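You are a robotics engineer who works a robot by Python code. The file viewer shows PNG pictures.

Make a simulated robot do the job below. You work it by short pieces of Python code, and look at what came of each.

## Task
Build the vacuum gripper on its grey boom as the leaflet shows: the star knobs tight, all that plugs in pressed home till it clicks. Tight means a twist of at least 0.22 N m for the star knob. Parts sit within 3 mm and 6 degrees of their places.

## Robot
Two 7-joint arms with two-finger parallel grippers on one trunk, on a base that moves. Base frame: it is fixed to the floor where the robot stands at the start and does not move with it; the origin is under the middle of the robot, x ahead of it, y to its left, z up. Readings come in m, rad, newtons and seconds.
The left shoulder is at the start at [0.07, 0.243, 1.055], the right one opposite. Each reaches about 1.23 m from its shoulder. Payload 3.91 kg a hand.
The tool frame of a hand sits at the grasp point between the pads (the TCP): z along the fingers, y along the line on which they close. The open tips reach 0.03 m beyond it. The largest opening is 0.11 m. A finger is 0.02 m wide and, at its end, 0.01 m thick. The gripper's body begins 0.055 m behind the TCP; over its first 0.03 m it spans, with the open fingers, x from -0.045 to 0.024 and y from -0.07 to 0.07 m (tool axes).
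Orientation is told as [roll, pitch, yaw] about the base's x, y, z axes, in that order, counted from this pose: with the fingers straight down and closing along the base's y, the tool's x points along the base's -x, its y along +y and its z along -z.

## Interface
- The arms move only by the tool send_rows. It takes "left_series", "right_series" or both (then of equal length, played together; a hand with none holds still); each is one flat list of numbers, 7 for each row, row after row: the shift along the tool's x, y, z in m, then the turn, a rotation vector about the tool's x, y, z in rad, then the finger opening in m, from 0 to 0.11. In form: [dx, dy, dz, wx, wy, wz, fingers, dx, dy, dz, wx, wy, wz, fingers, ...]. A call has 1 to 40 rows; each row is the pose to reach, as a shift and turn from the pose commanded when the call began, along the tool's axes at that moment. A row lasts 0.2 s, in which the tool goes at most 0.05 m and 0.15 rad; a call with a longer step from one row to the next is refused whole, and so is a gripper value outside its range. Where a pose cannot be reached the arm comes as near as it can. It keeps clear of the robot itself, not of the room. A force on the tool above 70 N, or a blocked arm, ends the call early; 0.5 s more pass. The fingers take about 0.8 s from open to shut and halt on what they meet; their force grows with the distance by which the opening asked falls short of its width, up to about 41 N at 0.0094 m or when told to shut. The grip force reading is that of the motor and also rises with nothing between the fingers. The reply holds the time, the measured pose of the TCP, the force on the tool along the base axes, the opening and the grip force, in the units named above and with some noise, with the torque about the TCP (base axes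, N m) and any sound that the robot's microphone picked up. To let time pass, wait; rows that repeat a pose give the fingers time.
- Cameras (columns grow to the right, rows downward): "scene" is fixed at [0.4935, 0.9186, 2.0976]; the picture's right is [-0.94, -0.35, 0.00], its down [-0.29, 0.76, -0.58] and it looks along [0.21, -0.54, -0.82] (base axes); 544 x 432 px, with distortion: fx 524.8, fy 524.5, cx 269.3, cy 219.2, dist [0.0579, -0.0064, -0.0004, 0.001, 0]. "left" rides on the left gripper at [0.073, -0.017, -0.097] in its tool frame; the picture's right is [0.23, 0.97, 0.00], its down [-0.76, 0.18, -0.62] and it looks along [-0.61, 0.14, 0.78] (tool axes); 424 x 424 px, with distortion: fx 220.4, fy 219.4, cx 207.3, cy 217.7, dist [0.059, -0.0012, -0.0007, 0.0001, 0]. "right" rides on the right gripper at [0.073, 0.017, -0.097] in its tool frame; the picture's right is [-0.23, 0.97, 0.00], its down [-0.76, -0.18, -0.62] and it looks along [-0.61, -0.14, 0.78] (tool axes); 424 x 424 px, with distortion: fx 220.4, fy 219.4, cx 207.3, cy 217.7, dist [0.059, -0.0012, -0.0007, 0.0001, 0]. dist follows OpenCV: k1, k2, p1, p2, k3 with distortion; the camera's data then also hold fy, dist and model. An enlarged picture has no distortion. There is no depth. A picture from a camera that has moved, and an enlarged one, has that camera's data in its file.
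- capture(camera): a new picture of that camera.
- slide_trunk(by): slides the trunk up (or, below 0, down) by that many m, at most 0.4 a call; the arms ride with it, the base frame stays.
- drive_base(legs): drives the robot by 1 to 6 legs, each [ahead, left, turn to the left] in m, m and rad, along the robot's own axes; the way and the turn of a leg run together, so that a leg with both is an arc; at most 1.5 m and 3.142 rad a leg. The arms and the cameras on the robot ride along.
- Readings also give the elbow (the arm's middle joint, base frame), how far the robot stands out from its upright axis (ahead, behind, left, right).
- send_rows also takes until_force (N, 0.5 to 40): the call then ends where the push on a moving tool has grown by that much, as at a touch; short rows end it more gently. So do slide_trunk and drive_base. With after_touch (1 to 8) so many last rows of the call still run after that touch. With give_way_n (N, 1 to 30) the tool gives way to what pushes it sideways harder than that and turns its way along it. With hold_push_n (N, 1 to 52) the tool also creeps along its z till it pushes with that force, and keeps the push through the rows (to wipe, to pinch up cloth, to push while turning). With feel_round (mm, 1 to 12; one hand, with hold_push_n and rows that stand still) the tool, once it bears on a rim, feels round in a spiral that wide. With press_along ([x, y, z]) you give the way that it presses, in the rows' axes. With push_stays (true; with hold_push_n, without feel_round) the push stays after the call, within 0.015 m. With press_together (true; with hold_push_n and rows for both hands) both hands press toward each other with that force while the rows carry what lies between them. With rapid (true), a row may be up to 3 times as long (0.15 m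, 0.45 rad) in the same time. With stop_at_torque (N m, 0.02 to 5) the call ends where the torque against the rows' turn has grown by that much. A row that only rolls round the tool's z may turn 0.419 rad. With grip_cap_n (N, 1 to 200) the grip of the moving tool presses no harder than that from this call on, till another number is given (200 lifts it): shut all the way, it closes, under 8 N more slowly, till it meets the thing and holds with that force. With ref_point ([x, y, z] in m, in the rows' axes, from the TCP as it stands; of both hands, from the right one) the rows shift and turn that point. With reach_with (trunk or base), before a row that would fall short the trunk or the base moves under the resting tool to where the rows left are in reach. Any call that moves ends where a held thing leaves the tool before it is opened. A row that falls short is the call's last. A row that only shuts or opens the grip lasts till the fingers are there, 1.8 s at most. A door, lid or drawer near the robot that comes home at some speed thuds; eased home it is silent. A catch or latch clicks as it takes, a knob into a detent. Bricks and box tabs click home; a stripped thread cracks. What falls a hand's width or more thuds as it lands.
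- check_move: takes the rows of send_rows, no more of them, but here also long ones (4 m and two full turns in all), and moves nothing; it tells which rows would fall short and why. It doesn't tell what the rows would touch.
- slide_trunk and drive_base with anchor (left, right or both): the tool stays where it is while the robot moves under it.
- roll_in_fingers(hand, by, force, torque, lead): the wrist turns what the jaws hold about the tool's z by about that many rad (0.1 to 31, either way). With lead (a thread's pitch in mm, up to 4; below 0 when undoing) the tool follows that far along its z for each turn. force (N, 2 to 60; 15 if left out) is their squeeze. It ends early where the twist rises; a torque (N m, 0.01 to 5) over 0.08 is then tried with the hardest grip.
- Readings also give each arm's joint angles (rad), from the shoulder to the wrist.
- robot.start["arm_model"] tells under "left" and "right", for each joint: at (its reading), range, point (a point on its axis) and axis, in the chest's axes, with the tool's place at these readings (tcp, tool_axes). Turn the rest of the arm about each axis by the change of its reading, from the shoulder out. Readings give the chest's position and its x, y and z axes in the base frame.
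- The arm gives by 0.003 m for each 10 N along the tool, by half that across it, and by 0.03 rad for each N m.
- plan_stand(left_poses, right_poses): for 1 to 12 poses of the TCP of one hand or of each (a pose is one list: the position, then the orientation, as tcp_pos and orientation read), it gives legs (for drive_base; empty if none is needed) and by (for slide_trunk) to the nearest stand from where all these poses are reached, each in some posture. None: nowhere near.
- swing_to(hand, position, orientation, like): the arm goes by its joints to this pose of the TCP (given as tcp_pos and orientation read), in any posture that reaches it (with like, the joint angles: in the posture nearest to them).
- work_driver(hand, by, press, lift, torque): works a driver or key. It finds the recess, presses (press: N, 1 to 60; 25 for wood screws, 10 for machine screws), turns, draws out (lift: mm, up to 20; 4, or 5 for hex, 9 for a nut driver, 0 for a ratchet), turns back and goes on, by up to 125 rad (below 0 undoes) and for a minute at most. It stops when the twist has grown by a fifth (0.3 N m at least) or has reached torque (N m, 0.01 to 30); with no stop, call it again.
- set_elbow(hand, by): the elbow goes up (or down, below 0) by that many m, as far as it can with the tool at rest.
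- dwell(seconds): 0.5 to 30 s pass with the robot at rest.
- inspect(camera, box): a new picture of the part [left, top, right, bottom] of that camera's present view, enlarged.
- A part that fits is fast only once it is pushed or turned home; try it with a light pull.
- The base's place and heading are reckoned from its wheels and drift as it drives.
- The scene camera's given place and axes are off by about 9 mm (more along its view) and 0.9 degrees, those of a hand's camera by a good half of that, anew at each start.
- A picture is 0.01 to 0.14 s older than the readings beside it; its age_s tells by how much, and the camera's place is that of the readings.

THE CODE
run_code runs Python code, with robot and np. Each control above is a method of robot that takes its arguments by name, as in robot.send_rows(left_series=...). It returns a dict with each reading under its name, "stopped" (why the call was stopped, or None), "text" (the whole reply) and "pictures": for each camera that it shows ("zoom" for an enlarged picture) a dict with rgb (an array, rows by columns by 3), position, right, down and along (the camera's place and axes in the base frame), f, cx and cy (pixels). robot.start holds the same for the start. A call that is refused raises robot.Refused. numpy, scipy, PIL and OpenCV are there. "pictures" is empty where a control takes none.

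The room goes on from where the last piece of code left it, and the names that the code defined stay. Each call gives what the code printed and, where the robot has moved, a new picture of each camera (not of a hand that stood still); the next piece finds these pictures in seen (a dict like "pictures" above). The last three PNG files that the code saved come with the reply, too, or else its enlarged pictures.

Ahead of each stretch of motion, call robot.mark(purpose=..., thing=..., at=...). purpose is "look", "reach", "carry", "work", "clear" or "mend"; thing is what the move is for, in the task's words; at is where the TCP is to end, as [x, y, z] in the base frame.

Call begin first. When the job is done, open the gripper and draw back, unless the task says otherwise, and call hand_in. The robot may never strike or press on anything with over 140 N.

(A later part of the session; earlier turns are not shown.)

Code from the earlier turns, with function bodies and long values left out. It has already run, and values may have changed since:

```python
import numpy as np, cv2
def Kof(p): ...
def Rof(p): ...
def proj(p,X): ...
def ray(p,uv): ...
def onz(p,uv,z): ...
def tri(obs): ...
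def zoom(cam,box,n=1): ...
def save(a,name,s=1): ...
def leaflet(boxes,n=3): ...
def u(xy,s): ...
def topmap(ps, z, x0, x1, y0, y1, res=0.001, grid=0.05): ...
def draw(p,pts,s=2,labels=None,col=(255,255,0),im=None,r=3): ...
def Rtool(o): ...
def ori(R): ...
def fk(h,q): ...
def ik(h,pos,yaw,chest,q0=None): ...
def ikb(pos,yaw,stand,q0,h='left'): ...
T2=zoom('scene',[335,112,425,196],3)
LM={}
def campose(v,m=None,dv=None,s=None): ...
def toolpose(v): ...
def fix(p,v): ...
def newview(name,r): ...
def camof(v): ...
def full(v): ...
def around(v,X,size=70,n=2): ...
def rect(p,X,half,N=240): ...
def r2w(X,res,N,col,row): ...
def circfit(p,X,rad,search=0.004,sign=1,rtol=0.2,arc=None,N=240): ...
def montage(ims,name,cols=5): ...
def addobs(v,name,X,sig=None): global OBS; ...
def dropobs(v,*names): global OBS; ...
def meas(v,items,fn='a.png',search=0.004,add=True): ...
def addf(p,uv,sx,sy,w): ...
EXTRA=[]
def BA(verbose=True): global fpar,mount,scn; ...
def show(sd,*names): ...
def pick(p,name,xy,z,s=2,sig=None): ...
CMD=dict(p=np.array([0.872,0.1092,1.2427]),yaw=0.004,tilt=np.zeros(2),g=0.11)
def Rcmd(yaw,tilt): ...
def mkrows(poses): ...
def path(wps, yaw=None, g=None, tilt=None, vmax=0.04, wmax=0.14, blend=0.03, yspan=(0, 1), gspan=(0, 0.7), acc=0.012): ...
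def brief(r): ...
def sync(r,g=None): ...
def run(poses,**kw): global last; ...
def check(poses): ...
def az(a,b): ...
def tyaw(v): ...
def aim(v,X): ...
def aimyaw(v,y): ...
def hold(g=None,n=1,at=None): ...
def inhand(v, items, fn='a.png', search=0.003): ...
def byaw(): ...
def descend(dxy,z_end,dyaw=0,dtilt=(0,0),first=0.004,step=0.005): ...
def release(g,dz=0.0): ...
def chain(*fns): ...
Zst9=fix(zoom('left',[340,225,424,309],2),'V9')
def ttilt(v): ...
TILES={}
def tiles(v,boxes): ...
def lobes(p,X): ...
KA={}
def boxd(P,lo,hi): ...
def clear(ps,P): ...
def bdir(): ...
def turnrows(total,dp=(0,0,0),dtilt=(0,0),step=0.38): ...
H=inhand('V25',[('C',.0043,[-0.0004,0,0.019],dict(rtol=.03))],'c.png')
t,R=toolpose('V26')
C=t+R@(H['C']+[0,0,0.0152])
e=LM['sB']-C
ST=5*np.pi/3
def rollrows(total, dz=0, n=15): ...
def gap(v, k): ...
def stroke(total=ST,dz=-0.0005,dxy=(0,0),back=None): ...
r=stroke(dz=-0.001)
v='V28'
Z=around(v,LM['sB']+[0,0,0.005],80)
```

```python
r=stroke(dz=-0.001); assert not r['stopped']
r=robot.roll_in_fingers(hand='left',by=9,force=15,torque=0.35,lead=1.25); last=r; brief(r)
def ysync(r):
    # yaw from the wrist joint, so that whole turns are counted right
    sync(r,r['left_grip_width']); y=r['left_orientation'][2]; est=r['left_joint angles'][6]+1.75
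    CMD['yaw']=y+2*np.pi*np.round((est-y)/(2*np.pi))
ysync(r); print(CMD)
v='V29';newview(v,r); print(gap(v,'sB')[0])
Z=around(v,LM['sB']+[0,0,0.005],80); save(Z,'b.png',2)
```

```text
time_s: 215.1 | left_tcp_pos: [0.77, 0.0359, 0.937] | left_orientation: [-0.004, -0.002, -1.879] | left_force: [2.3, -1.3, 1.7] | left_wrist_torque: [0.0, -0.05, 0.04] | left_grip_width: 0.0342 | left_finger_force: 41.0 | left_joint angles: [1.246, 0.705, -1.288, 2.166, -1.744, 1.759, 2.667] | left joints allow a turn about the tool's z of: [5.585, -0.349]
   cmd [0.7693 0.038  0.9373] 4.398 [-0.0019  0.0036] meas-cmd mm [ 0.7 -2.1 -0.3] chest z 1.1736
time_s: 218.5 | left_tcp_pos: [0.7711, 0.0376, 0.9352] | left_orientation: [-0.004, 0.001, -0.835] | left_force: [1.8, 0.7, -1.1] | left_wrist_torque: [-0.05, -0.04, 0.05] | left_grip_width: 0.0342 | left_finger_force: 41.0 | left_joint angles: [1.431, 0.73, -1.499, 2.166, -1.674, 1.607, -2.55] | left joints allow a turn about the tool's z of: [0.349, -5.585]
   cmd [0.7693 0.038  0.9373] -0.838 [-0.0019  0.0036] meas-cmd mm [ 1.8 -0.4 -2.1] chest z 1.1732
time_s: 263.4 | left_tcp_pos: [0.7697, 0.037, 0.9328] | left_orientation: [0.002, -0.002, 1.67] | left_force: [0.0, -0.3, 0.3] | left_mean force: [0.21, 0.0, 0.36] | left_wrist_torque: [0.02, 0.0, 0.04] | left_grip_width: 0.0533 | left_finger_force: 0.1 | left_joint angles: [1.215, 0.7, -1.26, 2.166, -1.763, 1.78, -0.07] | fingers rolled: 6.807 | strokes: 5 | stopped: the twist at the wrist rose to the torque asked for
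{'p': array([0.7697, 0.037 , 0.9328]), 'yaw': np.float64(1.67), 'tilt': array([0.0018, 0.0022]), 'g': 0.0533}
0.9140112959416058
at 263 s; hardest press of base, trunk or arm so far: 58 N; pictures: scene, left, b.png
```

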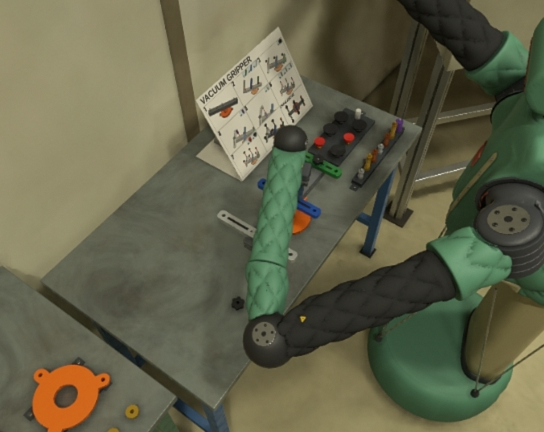

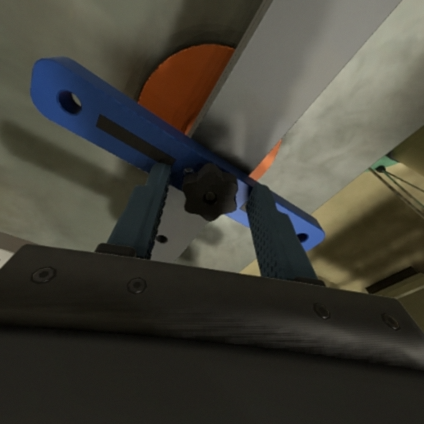

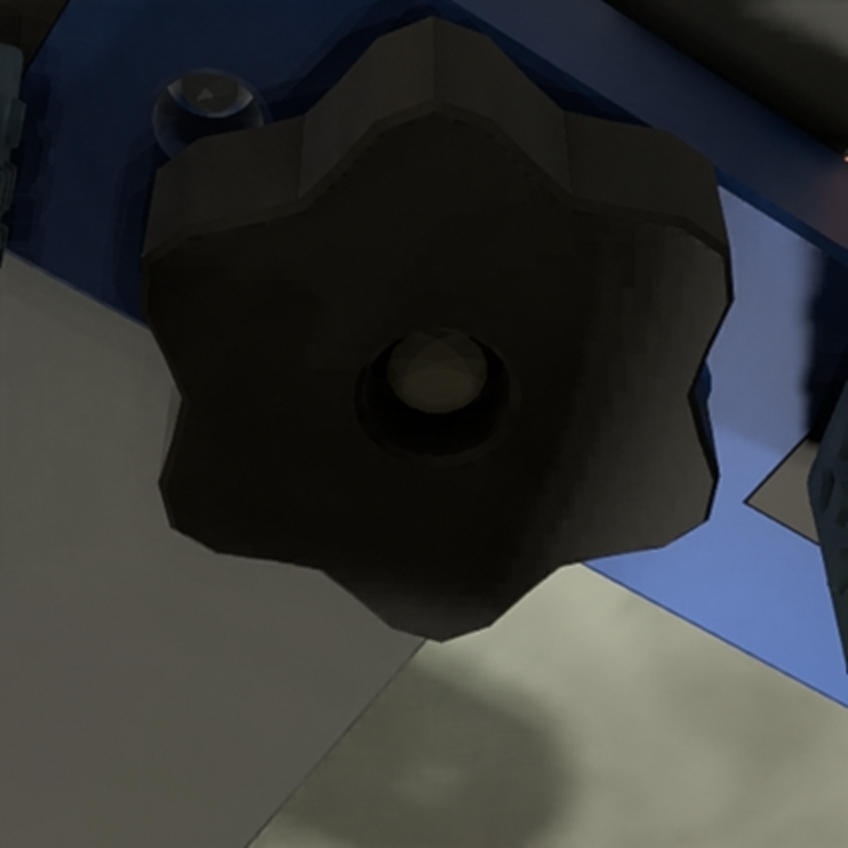

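```python
robot.mark(purpose='reach',thing='star knob',at=[0.801,0.362,0.835])
G=np.r_[LM['kC'][:2],0.835]; yC=KA['kC']+np.radians(240)
ps=path([CMD['p']+[0,0,0.055],np.r_[G[:2],0.985],np.r_[G[:2],0.875]],yaw=yC,tilt=(0,0),blend=0.05,yspan=(0.04,0.9)); print(len(ps))
r=run(ps); assert not r['stopped']
V30=newview('V30',r)
meas('V30',[('kC',.0043,dict(rtol=.03))],'a.png')
for k in ('hWn0','hWf0'):
    print(k,proj(full('V30'),LM[k]))
sd=BA(False); show(sd,'kC','sW')
tg=aim('V30',np.r_[LM['kC'][:2],0.835])
ps=path([tg],yaw=aimyaw('V30',yC),tilt=CMD['tilt']-ttilt('V30'),acc=0.008)
r=run(ps+hold(0.0,at=ps[-1]))
V31=newview('V31',r); t,R=toolpose('V31'); c3=R.T@(LM['kC']-t); print(c3,ttilt('V31'))
H=inhand('V31',[('C',.0043,c3,dict(rtol=.03))],'c.png')
meas('S',[(k,.0052,dict(rtol=.04)) for k in ('hWn0','hWf0')],'b.png',add=False)
```

```text
21
time_s: 268.7 | left_tcp_pos: [0.8018, 0.3625, 0.8747] | left_orientation: [0.007, 0.0, -2.404] | left_force: [0.0, -0.8, -0.7] | left_wrist_torque: [-0.01, 0.0, -0.01] | left_grip_width: 0.0533 | left_finger_force: 0.0 | left_joint angles: [1.065, 1.241, -1.189, 2.068, -1.763, 1.545, 1.531] | left joints allow a turn about the tool's z of: [4.538, -1.396]
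   cmd [0.801  0.3626 0.875 ] 3.8788 [0. 0.] meas-cmd mm [ 0.8 -0.1 -0.3] chest z 1.1715
V30 kC [0.8012 0.3629 0.815 ] r 4.35 shift [0.17 0.36]
hWn0 [[208.2982 376.8802]]
hWf0 [[523.4955 349.8362]]
kC [0.801  0.3627 0.815 ] [0.3 0.4 0.9]
sW [0.8108 0.1919 0.9133] [0.3 0.3 0.8]
time_s: 271.2 | left_tcp_pos: [0.8008, 0.3636, 0.836] | left_orientation: [-0.003, -0.001, -2.405] | left_force: [-0.8, 0.0, 0.1] | left_wrist_torque: [0.0, -0.04, -0.03] | left_grip_width: 0.0339 | left_finger_force: 41.1 | left_joint angles: [1.021, 1.227, -1.21, 2.049, -1.808, 1.51, 1.531] | left joints allow a turn about the tool's z of: [4.538, -1.396]
   cmd [0.7999 0.3624 0.8359] 3.8788 [0.0064 0.0048] meas-cmd mm [0.9 1.2 0.1] chest z 1.1715
[0.0004 0.0002 0.0211] [0.0013 0.0034]
V31 C [0.8007 0.3626 0.815 ] r 4.38 shift [-0.34 -0.09]
  tool C [ 0.08  0.08 21.13]
S hWn0 [0.7018 0.2211 0.8998] r 5.18 shift [-0.06  0.46]
S hWf0 [0.9199 0.163  0.8998] r 5.15 shift [-0.1  -0.31]
at 271 s; hardest press of base, trunk or arm so far: 58 N; pictures: scene, left, a.png, c.png, b.png
```

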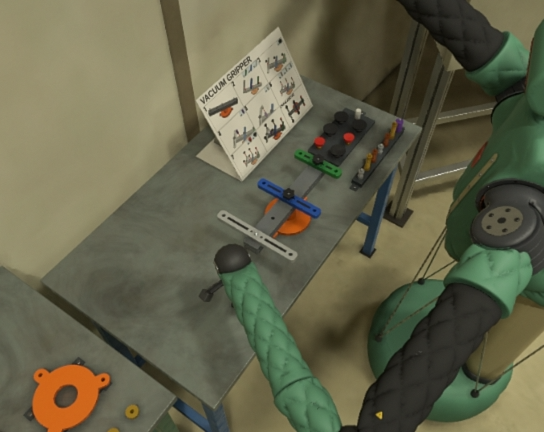

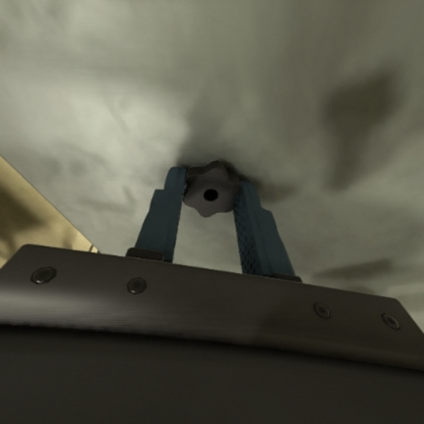

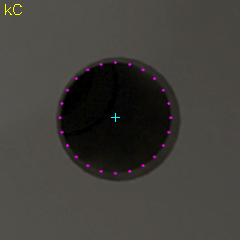

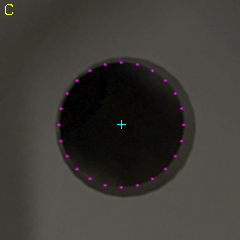

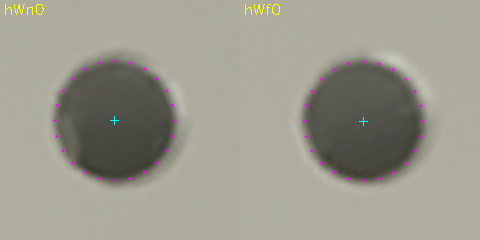

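```python
meas('S',[(k,.0052,dict(rtol=.04)) for k in ('hWn0','hWf0')],'b.png')
for k in ('hGn','hGf','hBn','hBf'): LM[k]=LM[k+'0'].copy()
meas('S',[(k,.0052,dict(rtol=.04)) for k in ('hGn','hGf','hBn','hBf')],'b.png')
EXTRA.append(lambda G:np.array([G(k)[2]-G('hGn0')[2] for k in ('hWn0','hWf0','hGn','hGf','hBn','hBf')])/0.0003)
tiles('S',[[300,100,390,172],[335,110,425,182],[325,130,415,202]])
robot.mark(purpose='carry',thing='star knob onto the white bar',at=[0.811,0.192,0.94])
h=np.r_[LM['sW'][:2],0.9565]+[-0.0003,-0.0005,0]
ps=path([CMD['p']+[0.0,0.0,0.135],np.r_[h[:2]+[0.002,0.03],0.972],h],yaw=4.6,tilt=(0.003,0.004),blend=0.07,yspan=(0.1,0.95))
print(len(ps)); r=run(ps); assert not r['stopped']
V32=newview('V32',r)
meas('V32',[(k,.0052,dict(rtol=.03)) for k in ('hWn0','hWf0')],'a.png')
sd=BA(False); show(sd,'sW','hWn0','hWf0')
H=inhand('V32',[('C',.0043,[0.0005,0,0.0204],dict(rtol=.03))],'c.png')
t,R=toolpose('V32'); C=t+R@(H['C']+[0,0,0.0152]); e=LM['sW']-C; print(t,e,ttilt('V32'))
```

```text
S hWn0 [0.7018 0.2211 0.8998] r 5.18 shift [-0.06  0.46]
S hWf0 [0.9199 0.163  0.8998] r 5.15 shift [-0.1  -0.31]
S hGn [ 0.6689 -0.1013  0.8999] r 5.05 shift [-0.02  0.04]
S hGf [ 0.7907 -0.1331  0.8999] r 5.05 shift [ 0.04 -0.02]
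S hBn [0.6853 0.0604 0.8999] r 5.14 shift [-0.03 -0.05]
S hBf [0.855  0.0149 0.8999] r 5.08 shift [ 0.02 -0.08]
11
time_s: 274.4 | left_tcp_pos: [0.8108, 0.1919, 0.9547] | left_orientation: [0.001, -0.006, -1.688] | left_force: [0.5, 0.4, -0.1] | left_wrist_torque: [0.03, -0.01, 0.01] | left_grip_width: 0.0339 | left_finger_force: 40.9 | left_joint angles: [1.192, 0.956, -1.155, 2.128, -1.71, 1.758, 2.562] | left joints allow a turn about the tool's z of: [5.585, -0.524]
   cmd [0.8105 0.1914 0.9565] 4.6 [0.003 0.004] meas-cmd mm [ 0.3  0.5 -1.8] chest z 1.1697
V32 hWn0 [0.702  0.2218 0.8998] r 5.17 shift [0.17 1.08]
V32 hWf0 [0.9181 0.1643 0.8998] r 5.15 shift [-1.86  0.95]
sW [0.8108 0.192  0.9132] [0.2 0.3 0.8]
hWn0 [0.7017 0.2211 0.8996] [0.3 0.4 0.9]
hWf0 [0.9197 0.163  0.8995] [0.4 0.4 0.9]
V32 C [0.8113 0.1908 0.9347] r 4.25 shift [ 0.07 -1.05]
  tool C [-0.54  0.2  20.41]
[0.8111 0.1915 0.9551] [-0.0005  0.0012 -0.0064] [-0.0055 -0.0009]
at 274 s; hardest press of base, trunk or arm so far: 58 N; pictures: scene, left, b.png, a.png, c.png
```

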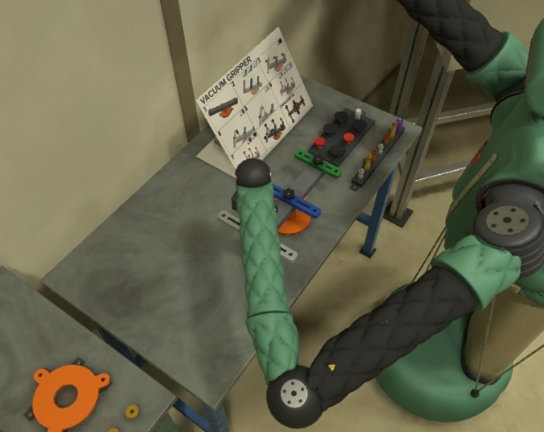

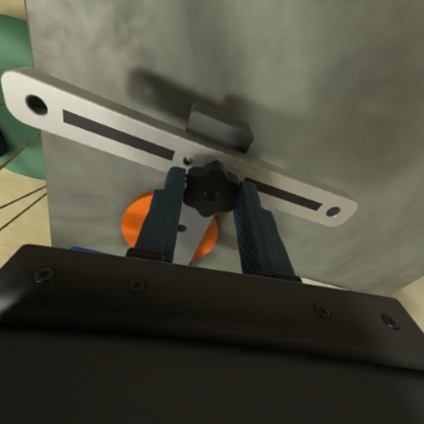

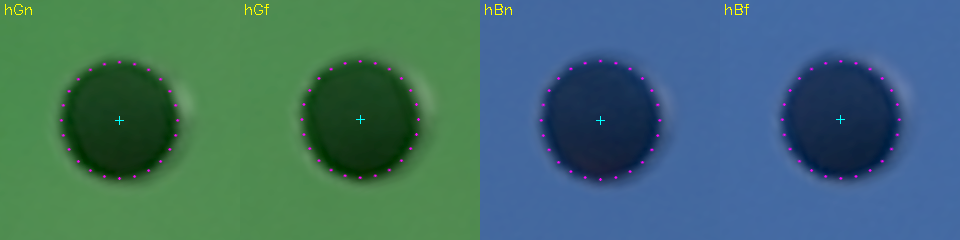

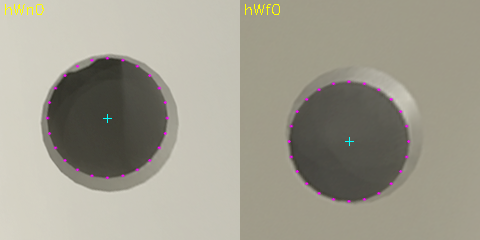

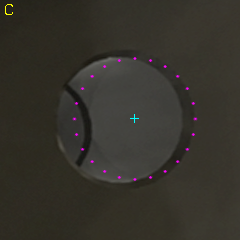

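```python
H=inhand('V32',[('C',.00435,[0.0005,0,0.0204],dict(rtol=.02,sign=-1))],'c.png')
def corr(v,x_tool,target,tilt):
    # shift of the TCP that puts the tool point x_tool on the target once the tool has that tilt
    t,R=toolpose(v); R2=Rcmd(tyaw(v),tilt); e=np.array(target)-(t+R2@np.array(x_tool)); dt=np.array(tilt)-ttilt(v); print('corr mm',np.round(e*1e3,2),'dtilt',dt); return e,dt
e,dt=corr('V32',H['C']+[0,0,0.0152],LM['sW'],(0.0013,0.0025))
r=run(descend(e[:2],0.938,dtilt=dt,first=0.002,step=0.004),until_force=5)
V33=newview('V33',r)
meas('V33',[(k,.0052,dict(rtol=.03)) for k in ('hWn0','hWf0')],'a.png')
sd=BA(False)
t,R=toolpose('V33'); C=t+R@(H['C']+[0,0,0.0152]); e=LM['sW']-C; print(t,e,ttilt('V33'))
```

```text
V32 C [0.8112 0.192  0.9347] r 4.43 shift [-0.02  0.07]
  tool C [ 0.56 -0.03 20.4 ]
corr mm [-0.31 -0.17 -6.37] dtilt [0.0068 0.0034]
time_s: 276.2 | left_tcp_pos: [0.8105, 0.1908, 0.9415] | left_orientation: [-0.003, 0.002, -1.689] | left_force: [-1.6, 0.3, -1.5] | left_wrist_torque: [-0.07, -0.05, 0.03] | left_grip_width: 0.0339 | left_finger_force: 41.0 | left_joint angles: [1.175, 0.953, -1.166, 2.124, -1.731, 1.751, 2.56] | left joints allow a turn about the tool's z of: [5.585, -0.524] | stopped in row 6 (left hand): the force on the tool changed by as much as was asked; the commanded pose now lies on the row's line, as far along as the tool got
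   cmd [0.8105 0.1908 0.9415] 4.5942 [0.0023 0.0027] meas-cmd mm [0. 0. 0.] chest z 1.1696
V33 hWn0 [0.7004 0.2202 0.8996] r 5.27 shift [-1.35 -0.93]
V33 hWf0 [0.9201 0.1616 0.8995] r 5.24 shift [ 0.37 -1.4 ]
[0.8108 0.1911 0.9411] [-0.      0.0001  0.0077] [0.0025 0.002 ]
at 276 s; hardest press of base, trunk or arm so far: 58 N; pictures: scene, left, c.png, a.png
```

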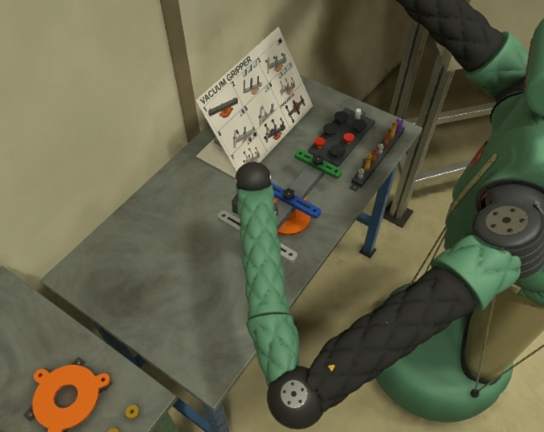

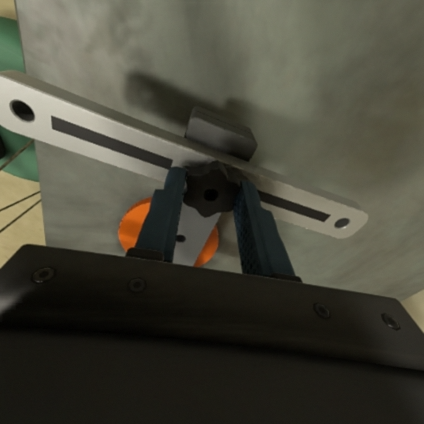

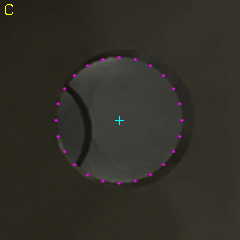

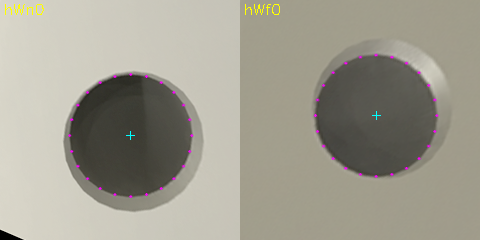

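```python
robot.mark(purpose='work',thing='screw the star knob down on the white bar',at=[0.811,0.192,0.936])
r=run(rollrows(ST),hold_push_n=4,stop_at_torque=0.25); assert not r['stopped']
p=np.array(r['left_tcp_pos']); 
r=stroke(dxy=np.clip(LM['sW'][:2]-p[:2],-0.0007,0.0007),dz=0.0005); assert not r['stopped']
r=stroke(dz=-0.001); assert not r['stopped']
v='V34';newview(v,r)
Z=around(v,LM['sW']+[0,0,0.005],80); save((255*(Z['rgb']/255.)**0.7).astype(np.uint8),'b.png',2)
```

```text
time_s: 280.7 | left_tcp_pos: [0.8113, 0.1919, 0.9401] | left_orientation: [0.002, 0.003, -0.635] | left_force: [4.2, 1.6, 3.9] | left_wrist_torque: [0.0, -0.08, 0.06] | left_grip_width: 0.0339 | left_finger_force: 41.1 | left_joint angles: [1.276, 0.974, -1.29, 2.124, -1.702, 1.684, -2.66] | left joints allow a turn about the tool's z of: [0.349, -5.76]
   cmd [0.8113 0.1919 0.9401] -0.635 [0.0034 0.0012] meas-cmd mm [0. 0. 0.] chest z 1.1697
time_s: 286.0 | left_tcp_pos: [0.8109, 0.1915, 0.9397] | left_orientation: [-0.004, 0.004, -1.679] | left_force: [0.7, -1.7, 0.7] | left_wrist_torque: [-0.01, 0.11, 0.0] | left_grip_width: 0.0339 | left_finger_force: 40.4 | left_joint angles: [1.093, 0.93, -1.065, 2.124, -1.761, 1.808, 2.557] | left joints allow a turn about the tool's z of: [5.585, -0.524]
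   cmd [0.8108 0.1919 0.9406] 4.601 [0.0034 0.0012] meas-cmd mm [ 0.1 -0.4 -0.9] chest z 1.1691
time_s: 289.4 | left_tcp_pos: [0.8108, 0.1919, 0.938] | left_orientation: [0.0, 0.002, -0.634] | left_force: [2.1, 1.3, -0.4] | left_wrist_torque: [-0.21, -0.08, 0.03] | left_grip_width: 0.0339 | left_finger_force: 41.2 | left_joint angles: [1.269, 0.974, -1.288, 2.124, -1.705, 1.682, -2.662] | left joints allow a turn about the tool's z of: [0.349, -5.76]
   cmd [0.8108 0.1919 0.9406] -0.635 [0.0034 0.0012] meas-cmd mm [ 0.   0.  -2.6] chest z 1.1712
time_s: 294.2 | left_tcp_pos: [0.8103, 0.1917, 0.9377] | left_orientation: [-0.008, 0.001, -1.684] | left_force: [3.7, 2.3, -2.2] | left_wrist_torque: [0.02, -0.08, 0.03] | left_grip_width: 0.0339 | left_finger_force: 40.8 | left_joint angles: [1.087, 0.929, -1.065, 2.122, -1.766, 1.808, 2.552] | left joints allow a turn about the tool's z of: [5.585, -0.524]
   cmd [0.8108 0.1919 0.9396] 4.601 [0.0034 0.0012] meas-cmd mm [-0.5 -0.2 -1.9] chest z 1.171
time_s: 297.6 | left_tcp_pos: [0.8117, 0.1916, 0.9369] | left_orientation: [0.002, 0.0, -0.64] | left_force: [7.7, 1.5, -6.4] | left_wrist_torque: [-0.26, -0.13, 0.04] | left_grip_width: 0.0339 | left_finger_force: 40.9 | left_joint angles: [1.265, 0.974, -1.286, 2.126, -1.71, 1.682, -2.665] | left joints allow a turn about the tool's z of: [0.349, -5.76]
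   cmd [0.8108 0.1919 0.9396] -0.635 [0.0034 0.0012] meas-cmd mm [ 0.9 -0.3 -2.7] chest z 1.1713
at 298 s; hardest press of base, trunk or arm so far: 58 N; pictures: scene, left, b.png
```

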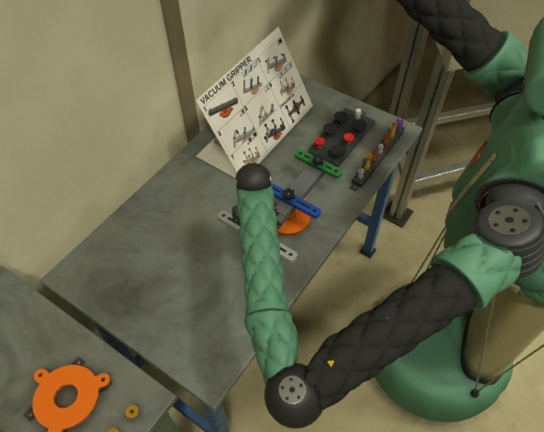

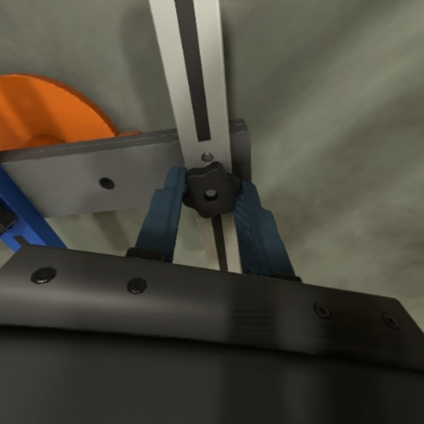

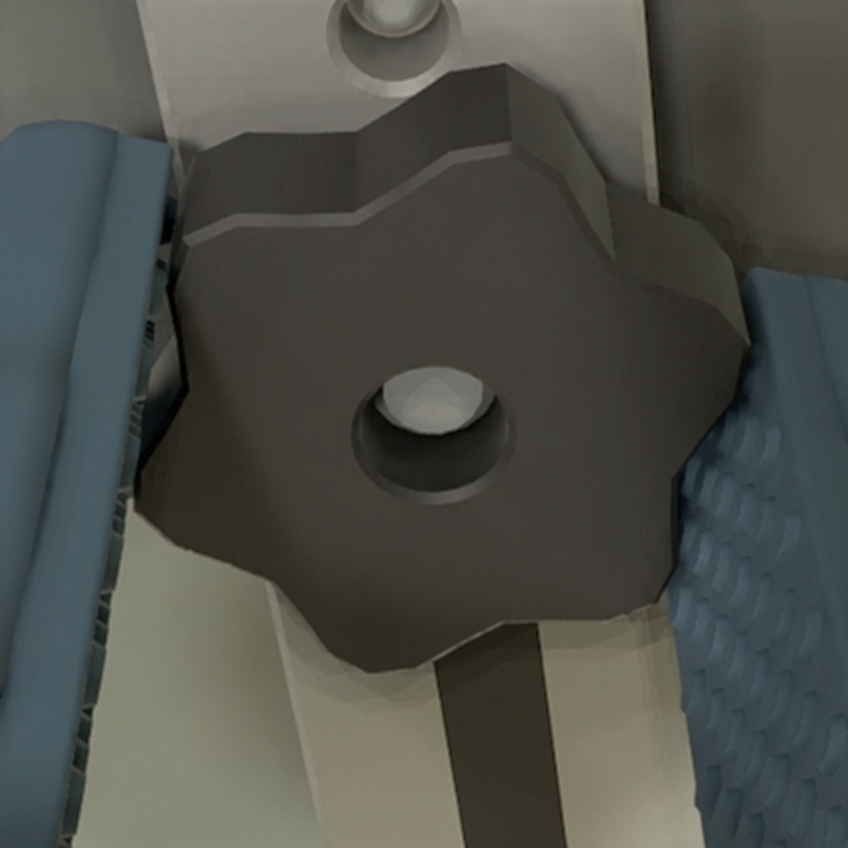

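```python
r=stroke(dz=-0.0018,dxy=(0.0005,0)); assert not r['stopped']
r=robot.roll_in_fingers(hand='left',by=10,force=20,torque=0.35,lead=1.25); last=r; brief(r)
ysync(r); print(CMD)
v='V35';newview(v,r)
Z=around(v,LM['sW']+[0,0,0.005],80); save((255*(Z['rgb']/255.)**0.7).astype(np.uint8),'b.png',2)
```

```text
time_s: 301.8 | left_tcp_pos: [0.8105, 0.1916, 0.9389] | left_orientation: [-0.008, 0.004, -1.685] | left_force: [1.8, -2.3, 1.2] | left_wrist_torque: [0.0, 0.0, 0.03] | left_grip_width: 0.0341 | left_finger_force: 41.5 | left_joint angles: [1.086, 0.927, -1.058, 2.122, -1.763, 1.815, 2.553] | left joints allow a turn about the tool's z of: [5.585, -0.524]
   cmd [0.8113 0.1919 0.9378] 4.601 [0.0034 0.0012] meas-cmd mm [-0.8 -0.3  1.1] chest z 1.1681
time_s: 305.2 | left_tcp_pos: [0.811, 0.1919, 0.9371] | left_orientation: [0.0, 0.003, -0.639] | left_force: [3.4, 0.2, 0.1] | left_wrist_torque: [-0.22, -0.13, 0.02] | left_grip_width: 0.0341 | left_finger_force: 40.9 | left_joint angles: [1.272, 0.974, -1.292, 2.124, -1.705, 1.681, -2.665] | left joints allow a turn about the tool's z of: [0.349, -5.76]
   cmd [0.8113 0.1919 0.9378] -0.635 [0.0034 0.0012] meas-cmd mm [-0.3  0.  -0.7] chest z 1.1699
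time_s: 338.0 | left_tcp_pos: [0.8109, 0.1923, 0.9371] | left_orientation: [0.005, -0.013, 1.817] | left_force: [0.3, 0.1, -0.6] | left_mean force: [0.05, -0.39, 0.13] | left_wrist_torque: [0.01, -0.03, -0.01] | left_grip_width: 0.0522 | left_finger_force: 0.2 | left_joint angles: [1.094, 0.927, -1.077, 2.119, -1.768, 1.812, -0.227] | fingers rolled: 4.52 | strokes: 4 | stopped: the twist at the wrist rose to the torque asked for
{'p': array([0.8109, 0.1923, 0.9371]), 'yaw': np.float64(1.817), 'tilt': array([0.0114, 0.008 ]), 'g': 0.0522}
at 338 s; hardest press of base, trunk or arm so far: 58 N; pictures: scene, left, b.png
```

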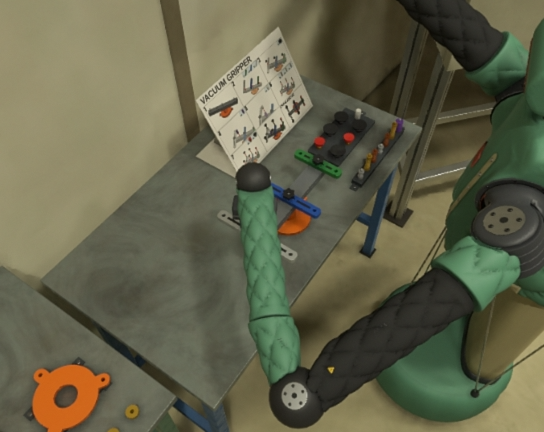

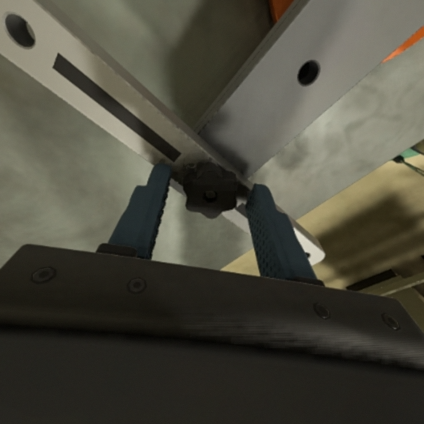

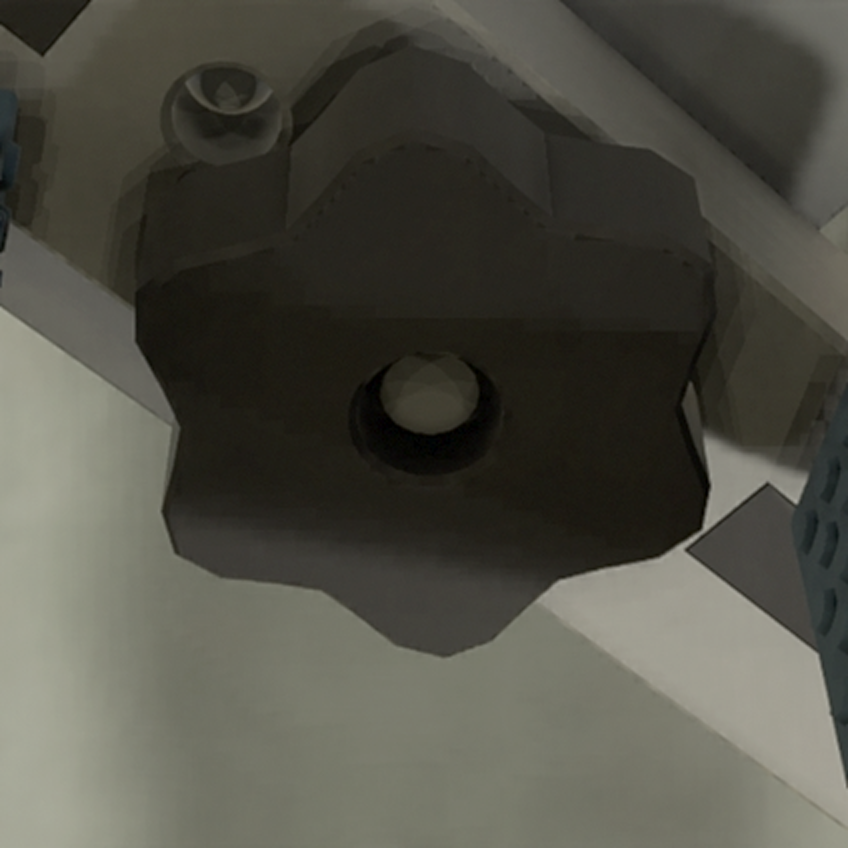

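```python
meas('V35',[('hole',.00517,dict(rtol=.03))],'a.png')
def gam(a,g=0.7): return (255*(a/255.)**g).astype(np.uint8)
def up(a,s=2): return cv2.resize(a,None,fx=s,fy=s,interpolation=cv2.INTER_CUBIC)
montage([up(gam(TILES['V13'][i]['rgb'])) for i in (3,5)],'a.png')
montage([up(gam(TILES['V21'][0]['rgb'])),up(gam(TILES['V17'][0]['rgb']))],'b.png')
save(up(gam(Zst9['rgb'])),'c.png')
```

```text
V35 hole [0.7899 0.115  0.8836] r 5.25 shift [-0.71  0.49]
at 338 s; hardest press of base, trunk or arm so far: 58 N; pictures: a.png, b.png, c.png
```

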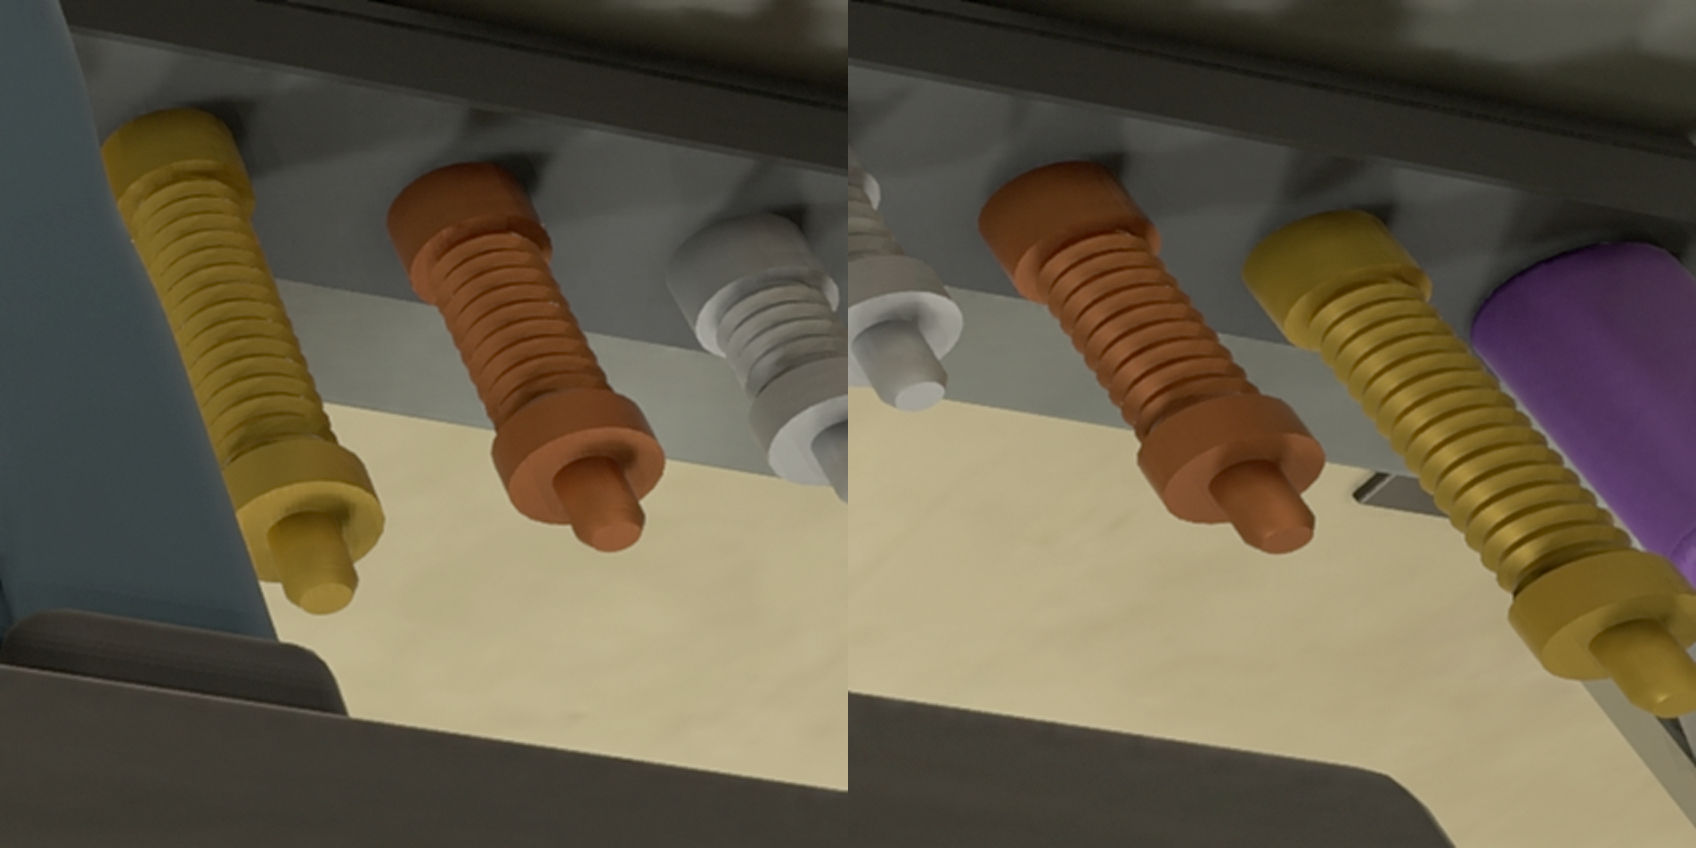

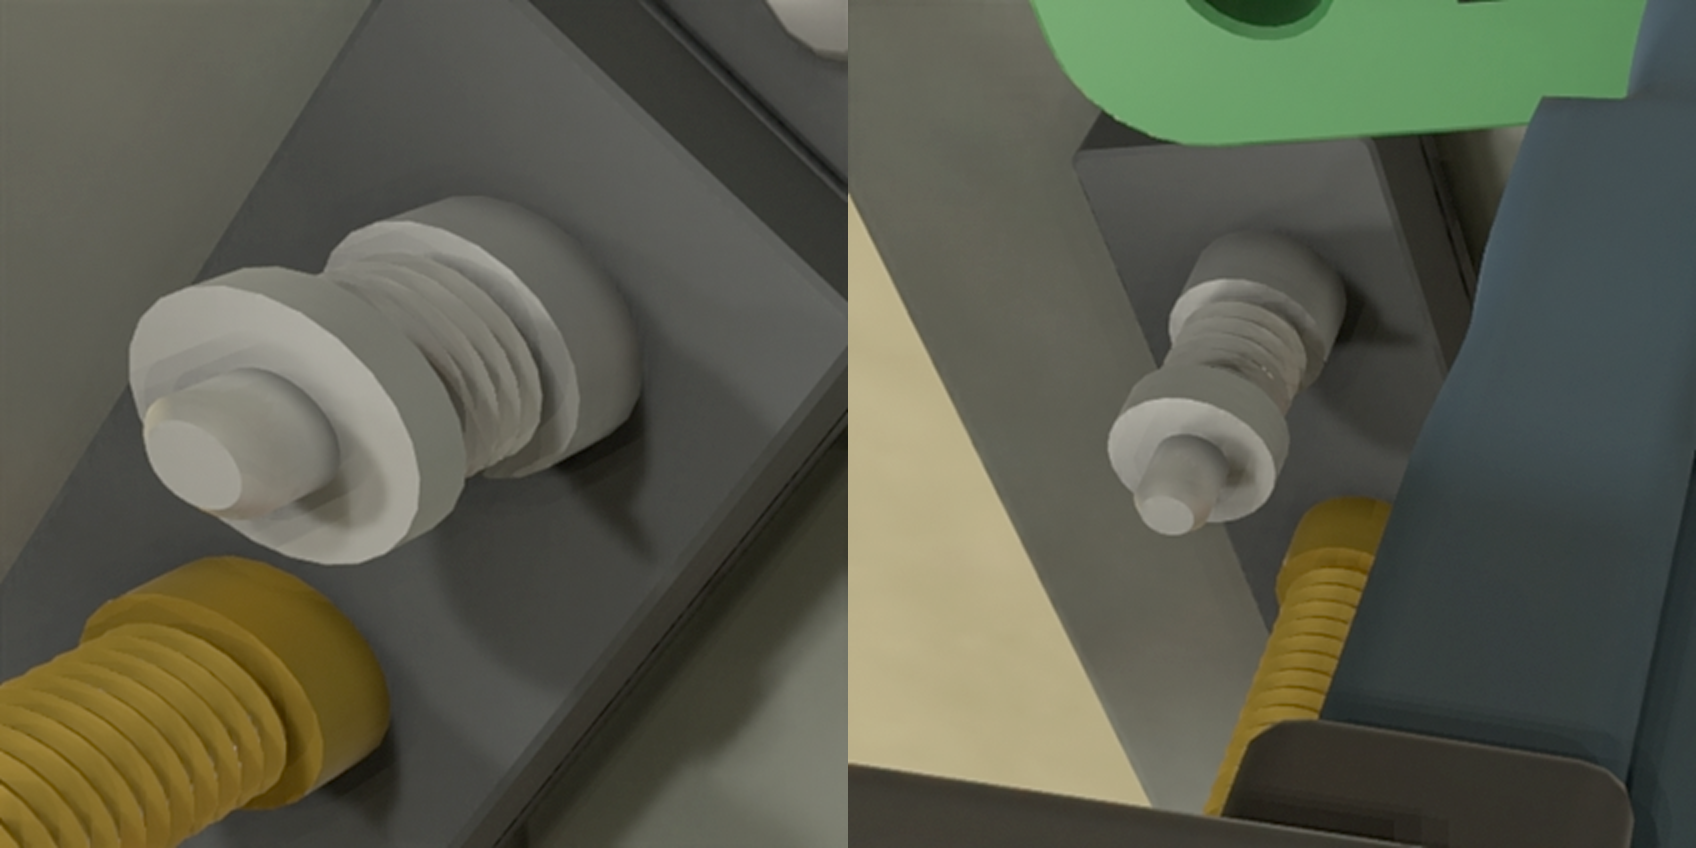

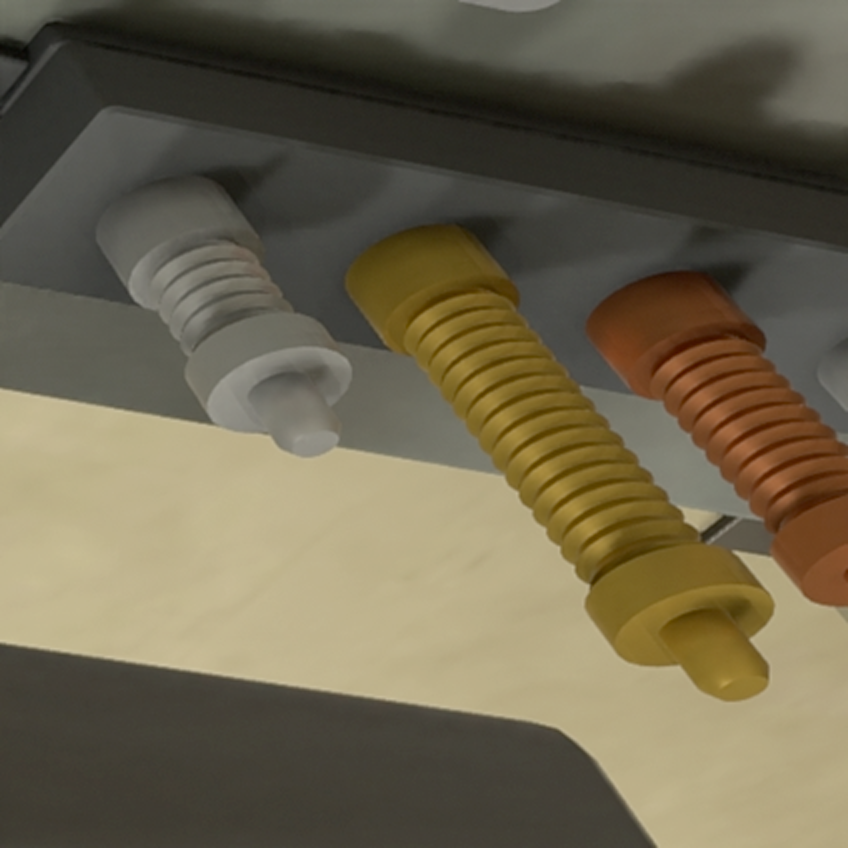

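```python
def T(v,i): return fix(TILES[v][i],v)
T2f=fix(T2,'S')
for n,xy,z_ in (('s1',(358,589),.87),('y1',(440,433),.91),('o1',(499,385),.89),('s2',(556,333),.87),('o2',(627,221),.89),('y2',(699,105),.91),('pur',(749,75),.88)): pick(T2f,n,xy,z_,sig=0.0004)
pick(T('V13',3),'y1',(325,598),0);pick(T('V13',3),'o1',(615,536),0)
pick(T('V13',5),'s2',(72,395),0);pick(T('V13',5),'o2',(438,539),0);pick(T('V13',5),'y2',(827,703),0)
pick(T('V21',0),'s1',(195,465),0);pick(T('V17',0),'s1',(317,515),0);pick(Zst9,'s1',(315,443),0);pick(Zst9,'y1',(742,687),0)
EXTRA.append(lambda G:np.array([G(k+'1')[2]-G(k+'2')[2] for k in 'syo'])/0.0002)
EXTRA.append(lambda G:np.cross(G('y2')-G('s1'),G('pur')-G('s1'))[2]/0.21/0.0005)
sd=BA(); show(sd,'s1','y1','o1','s2','o2','y2','pur','hole')
def rings(p,X,spec,s=2,im=None,col=(0,255,255)):
    if im is None: im=up(gam(p['rgb']),s)
    a=np.linspace(0,2*np.pi,48,endpoint=False)
    for dz,rad in spec:
        for uv in proj(p,np.array(X)+np.c_[rad*np.cos(a),rad*np.sin(a),np.full(48,dz)]):
            q=(uv+0.5)*s-0.5
            if np.abs(q).max()<4000: cv2.circle(im,(int(q[0]*16),int(q[1]*16)),14,col,-1,cv2.LINE_AA,4)
    return im
p=T('V21',0); save(rings(p,LM['s1'],[(0,.003),(-.012,.005),(-.012,.011),(-.02,.011),(-.04,.011),(-.052,.011)]),'a.png')
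p=fix(T2,'S'); im=rings(p,LM['pur'],[(0,.003),(-.01,.014),(-.055,.014)]); save(im[:400,500:900],'b.png',2)
```

```text
mount [ 1.06 -1.86  0.35  1.35 -6.8   2.5 ] sd [0.31 0.19 0.77 0.87 1.4  0.89]
scene [-2.8  9.7 -3.5  0.7 -8.5 -9.7] fpar [-0.18  0.92 -0.05] fres [-0.1  0.1 -0.3  0.3 -0.4  0.2 -0.2  0.   0.  -0.2 -0.3 -0.2 -0.  -0.1]
V30 [-0.22 -0.2   0.14 -0.05  0.05  0.  ]
V32 [ 0.38 -0.31  1.31 -0.13 -0.32 -0.04]
V33 [ 0.43  0.47 -0.84  0.06 -0.09  0.05]
V35 [ 0.49 -0.33 -0.16 -0.02 -0.11  0.17]
rms 0.25285578252752483 outliers []
s1 [ 0.6019 -0.1709  0.8596] [0.5 0.5 1. ]
y1 [ 0.5916 -0.2113  0.8897] [0.5 0.5 0.9]
o1 [ 0.581  -0.2519  0.8738] [0.6 0.6 1. ]
s2 [ 0.5704 -0.2927  0.8597] [0.6 0.7 1. ]
o2 [ 0.5598 -0.3329  0.8738] [0.7 0.8 1. ]
y2 [ 0.549  -0.3731  0.8897] [0.7 0.9 0.9]
pur [ 0.5381 -0.4147  0.8688] [0.8 3.5 3.4]
hole [0.7906 0.1146 0.8839] [0.2 0.2 0.8]
at 338 s; hardest press of base, trunk or arm so far: 58 N; pictures: a.png, b.png
```

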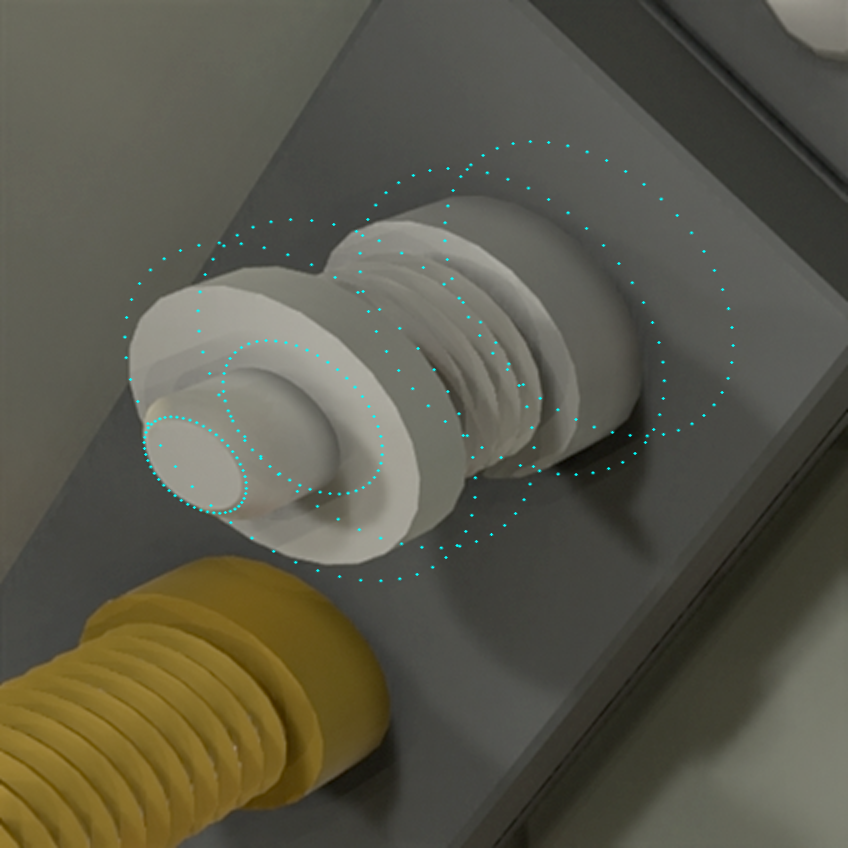

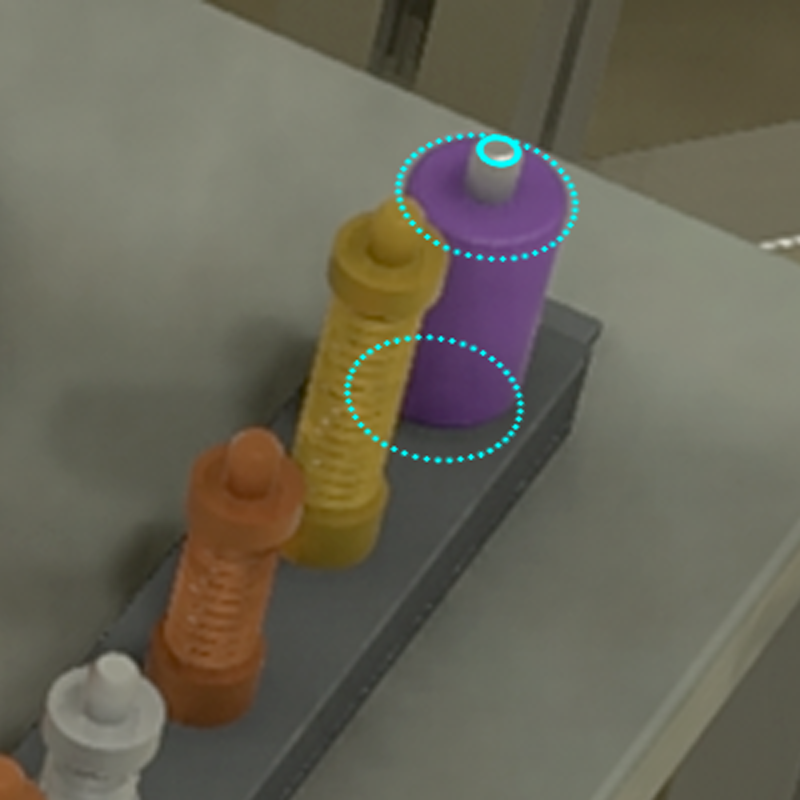

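```python
ry=az('y2','s1'); print(ry)
robot.mark(purpose='reach',thing='purple body',at=[0.538,-0.415,0.865])
G=np.r_[LM['pur'][:2],0.925]
ps=path([CMD['p']+[0,0,0.055],np.r_[G[:2],0.985],G],yaw=ry,tilt=(0,0),g=0.046,blend=0.05,yspan=(0.08,0.9),gspan=(0.2,1)); print(len(ps)); check(ps)
r=run(ps)
V36=newview('V36',r)
```

```text
1.3147673091766254
23
every row is in reach
time_s: 343.6 | left_tcp_pos: [0.5366, -0.4143, 0.9216] | left_orientation: [-0.004, -0.005, 1.313] | left_force: [-0.3, -0.1, -0.1] | left_wrist_torque: [-0.01, 0.01, 0.05] | left_grip_width: 0.0456 | left_finger_force: 0.0 | left_joint angles: [1.428, -0.22, -1.597, 1.881, -1.716, 1.625, 0.267] | left joints allow a turn about the tool's z of: [3.142, -2.793]
   cmd [ 0.5381 -0.4147  0.925 ] 1.3148 [0. 0.] meas-cmd mm [-1.5  0.4 -3.4] chest z 1.1725
at 344 s; hardest press of base, trunk or arm so far: 58 N; pictures: scene, left
```

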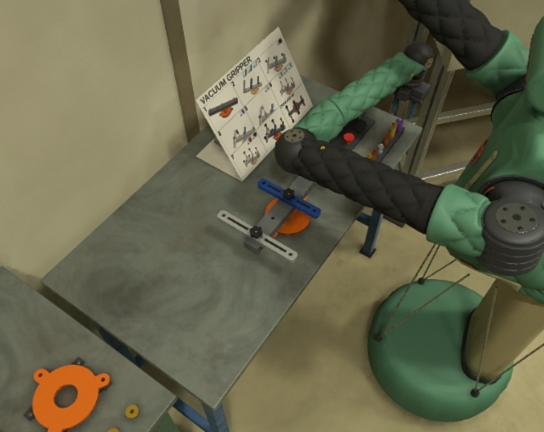

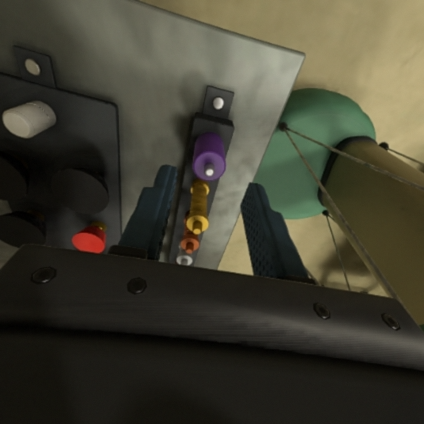

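```python
Za=around('V36',LM['pur']+[0,0,-0.02]); Zb=around('V36',LM['o2']+[0,0,0.0]); 
tiles('V36',[[0,80,79,159],[40,155,119,234],[55,190,134,269],[0,140,79,219],[0,190,79,269]])
ia=rings(Za,LM['pur'],[(0,.0028),(-.009,.0125),(-.049,.0125)])
ib=rings(Zb,LM['y2'],[(0,.0028),(-.009,.0095),(-.015,.0095)]); rings(Zb,LM['o2'],[(0,.0028),(-.009,.0095)],im=ib); rings(Zb,LM['s2'],[(0,.0028),(-.009,.0095)],im=ib)
montage([ia,ib],'a.png')
save(up(gam(TILES['V36'][0]['rgb'])),'b.png')
```

```text
at 344 s; hardest press of base, trunk or arm so far: 58 N; pictures: a.png, b.png
```

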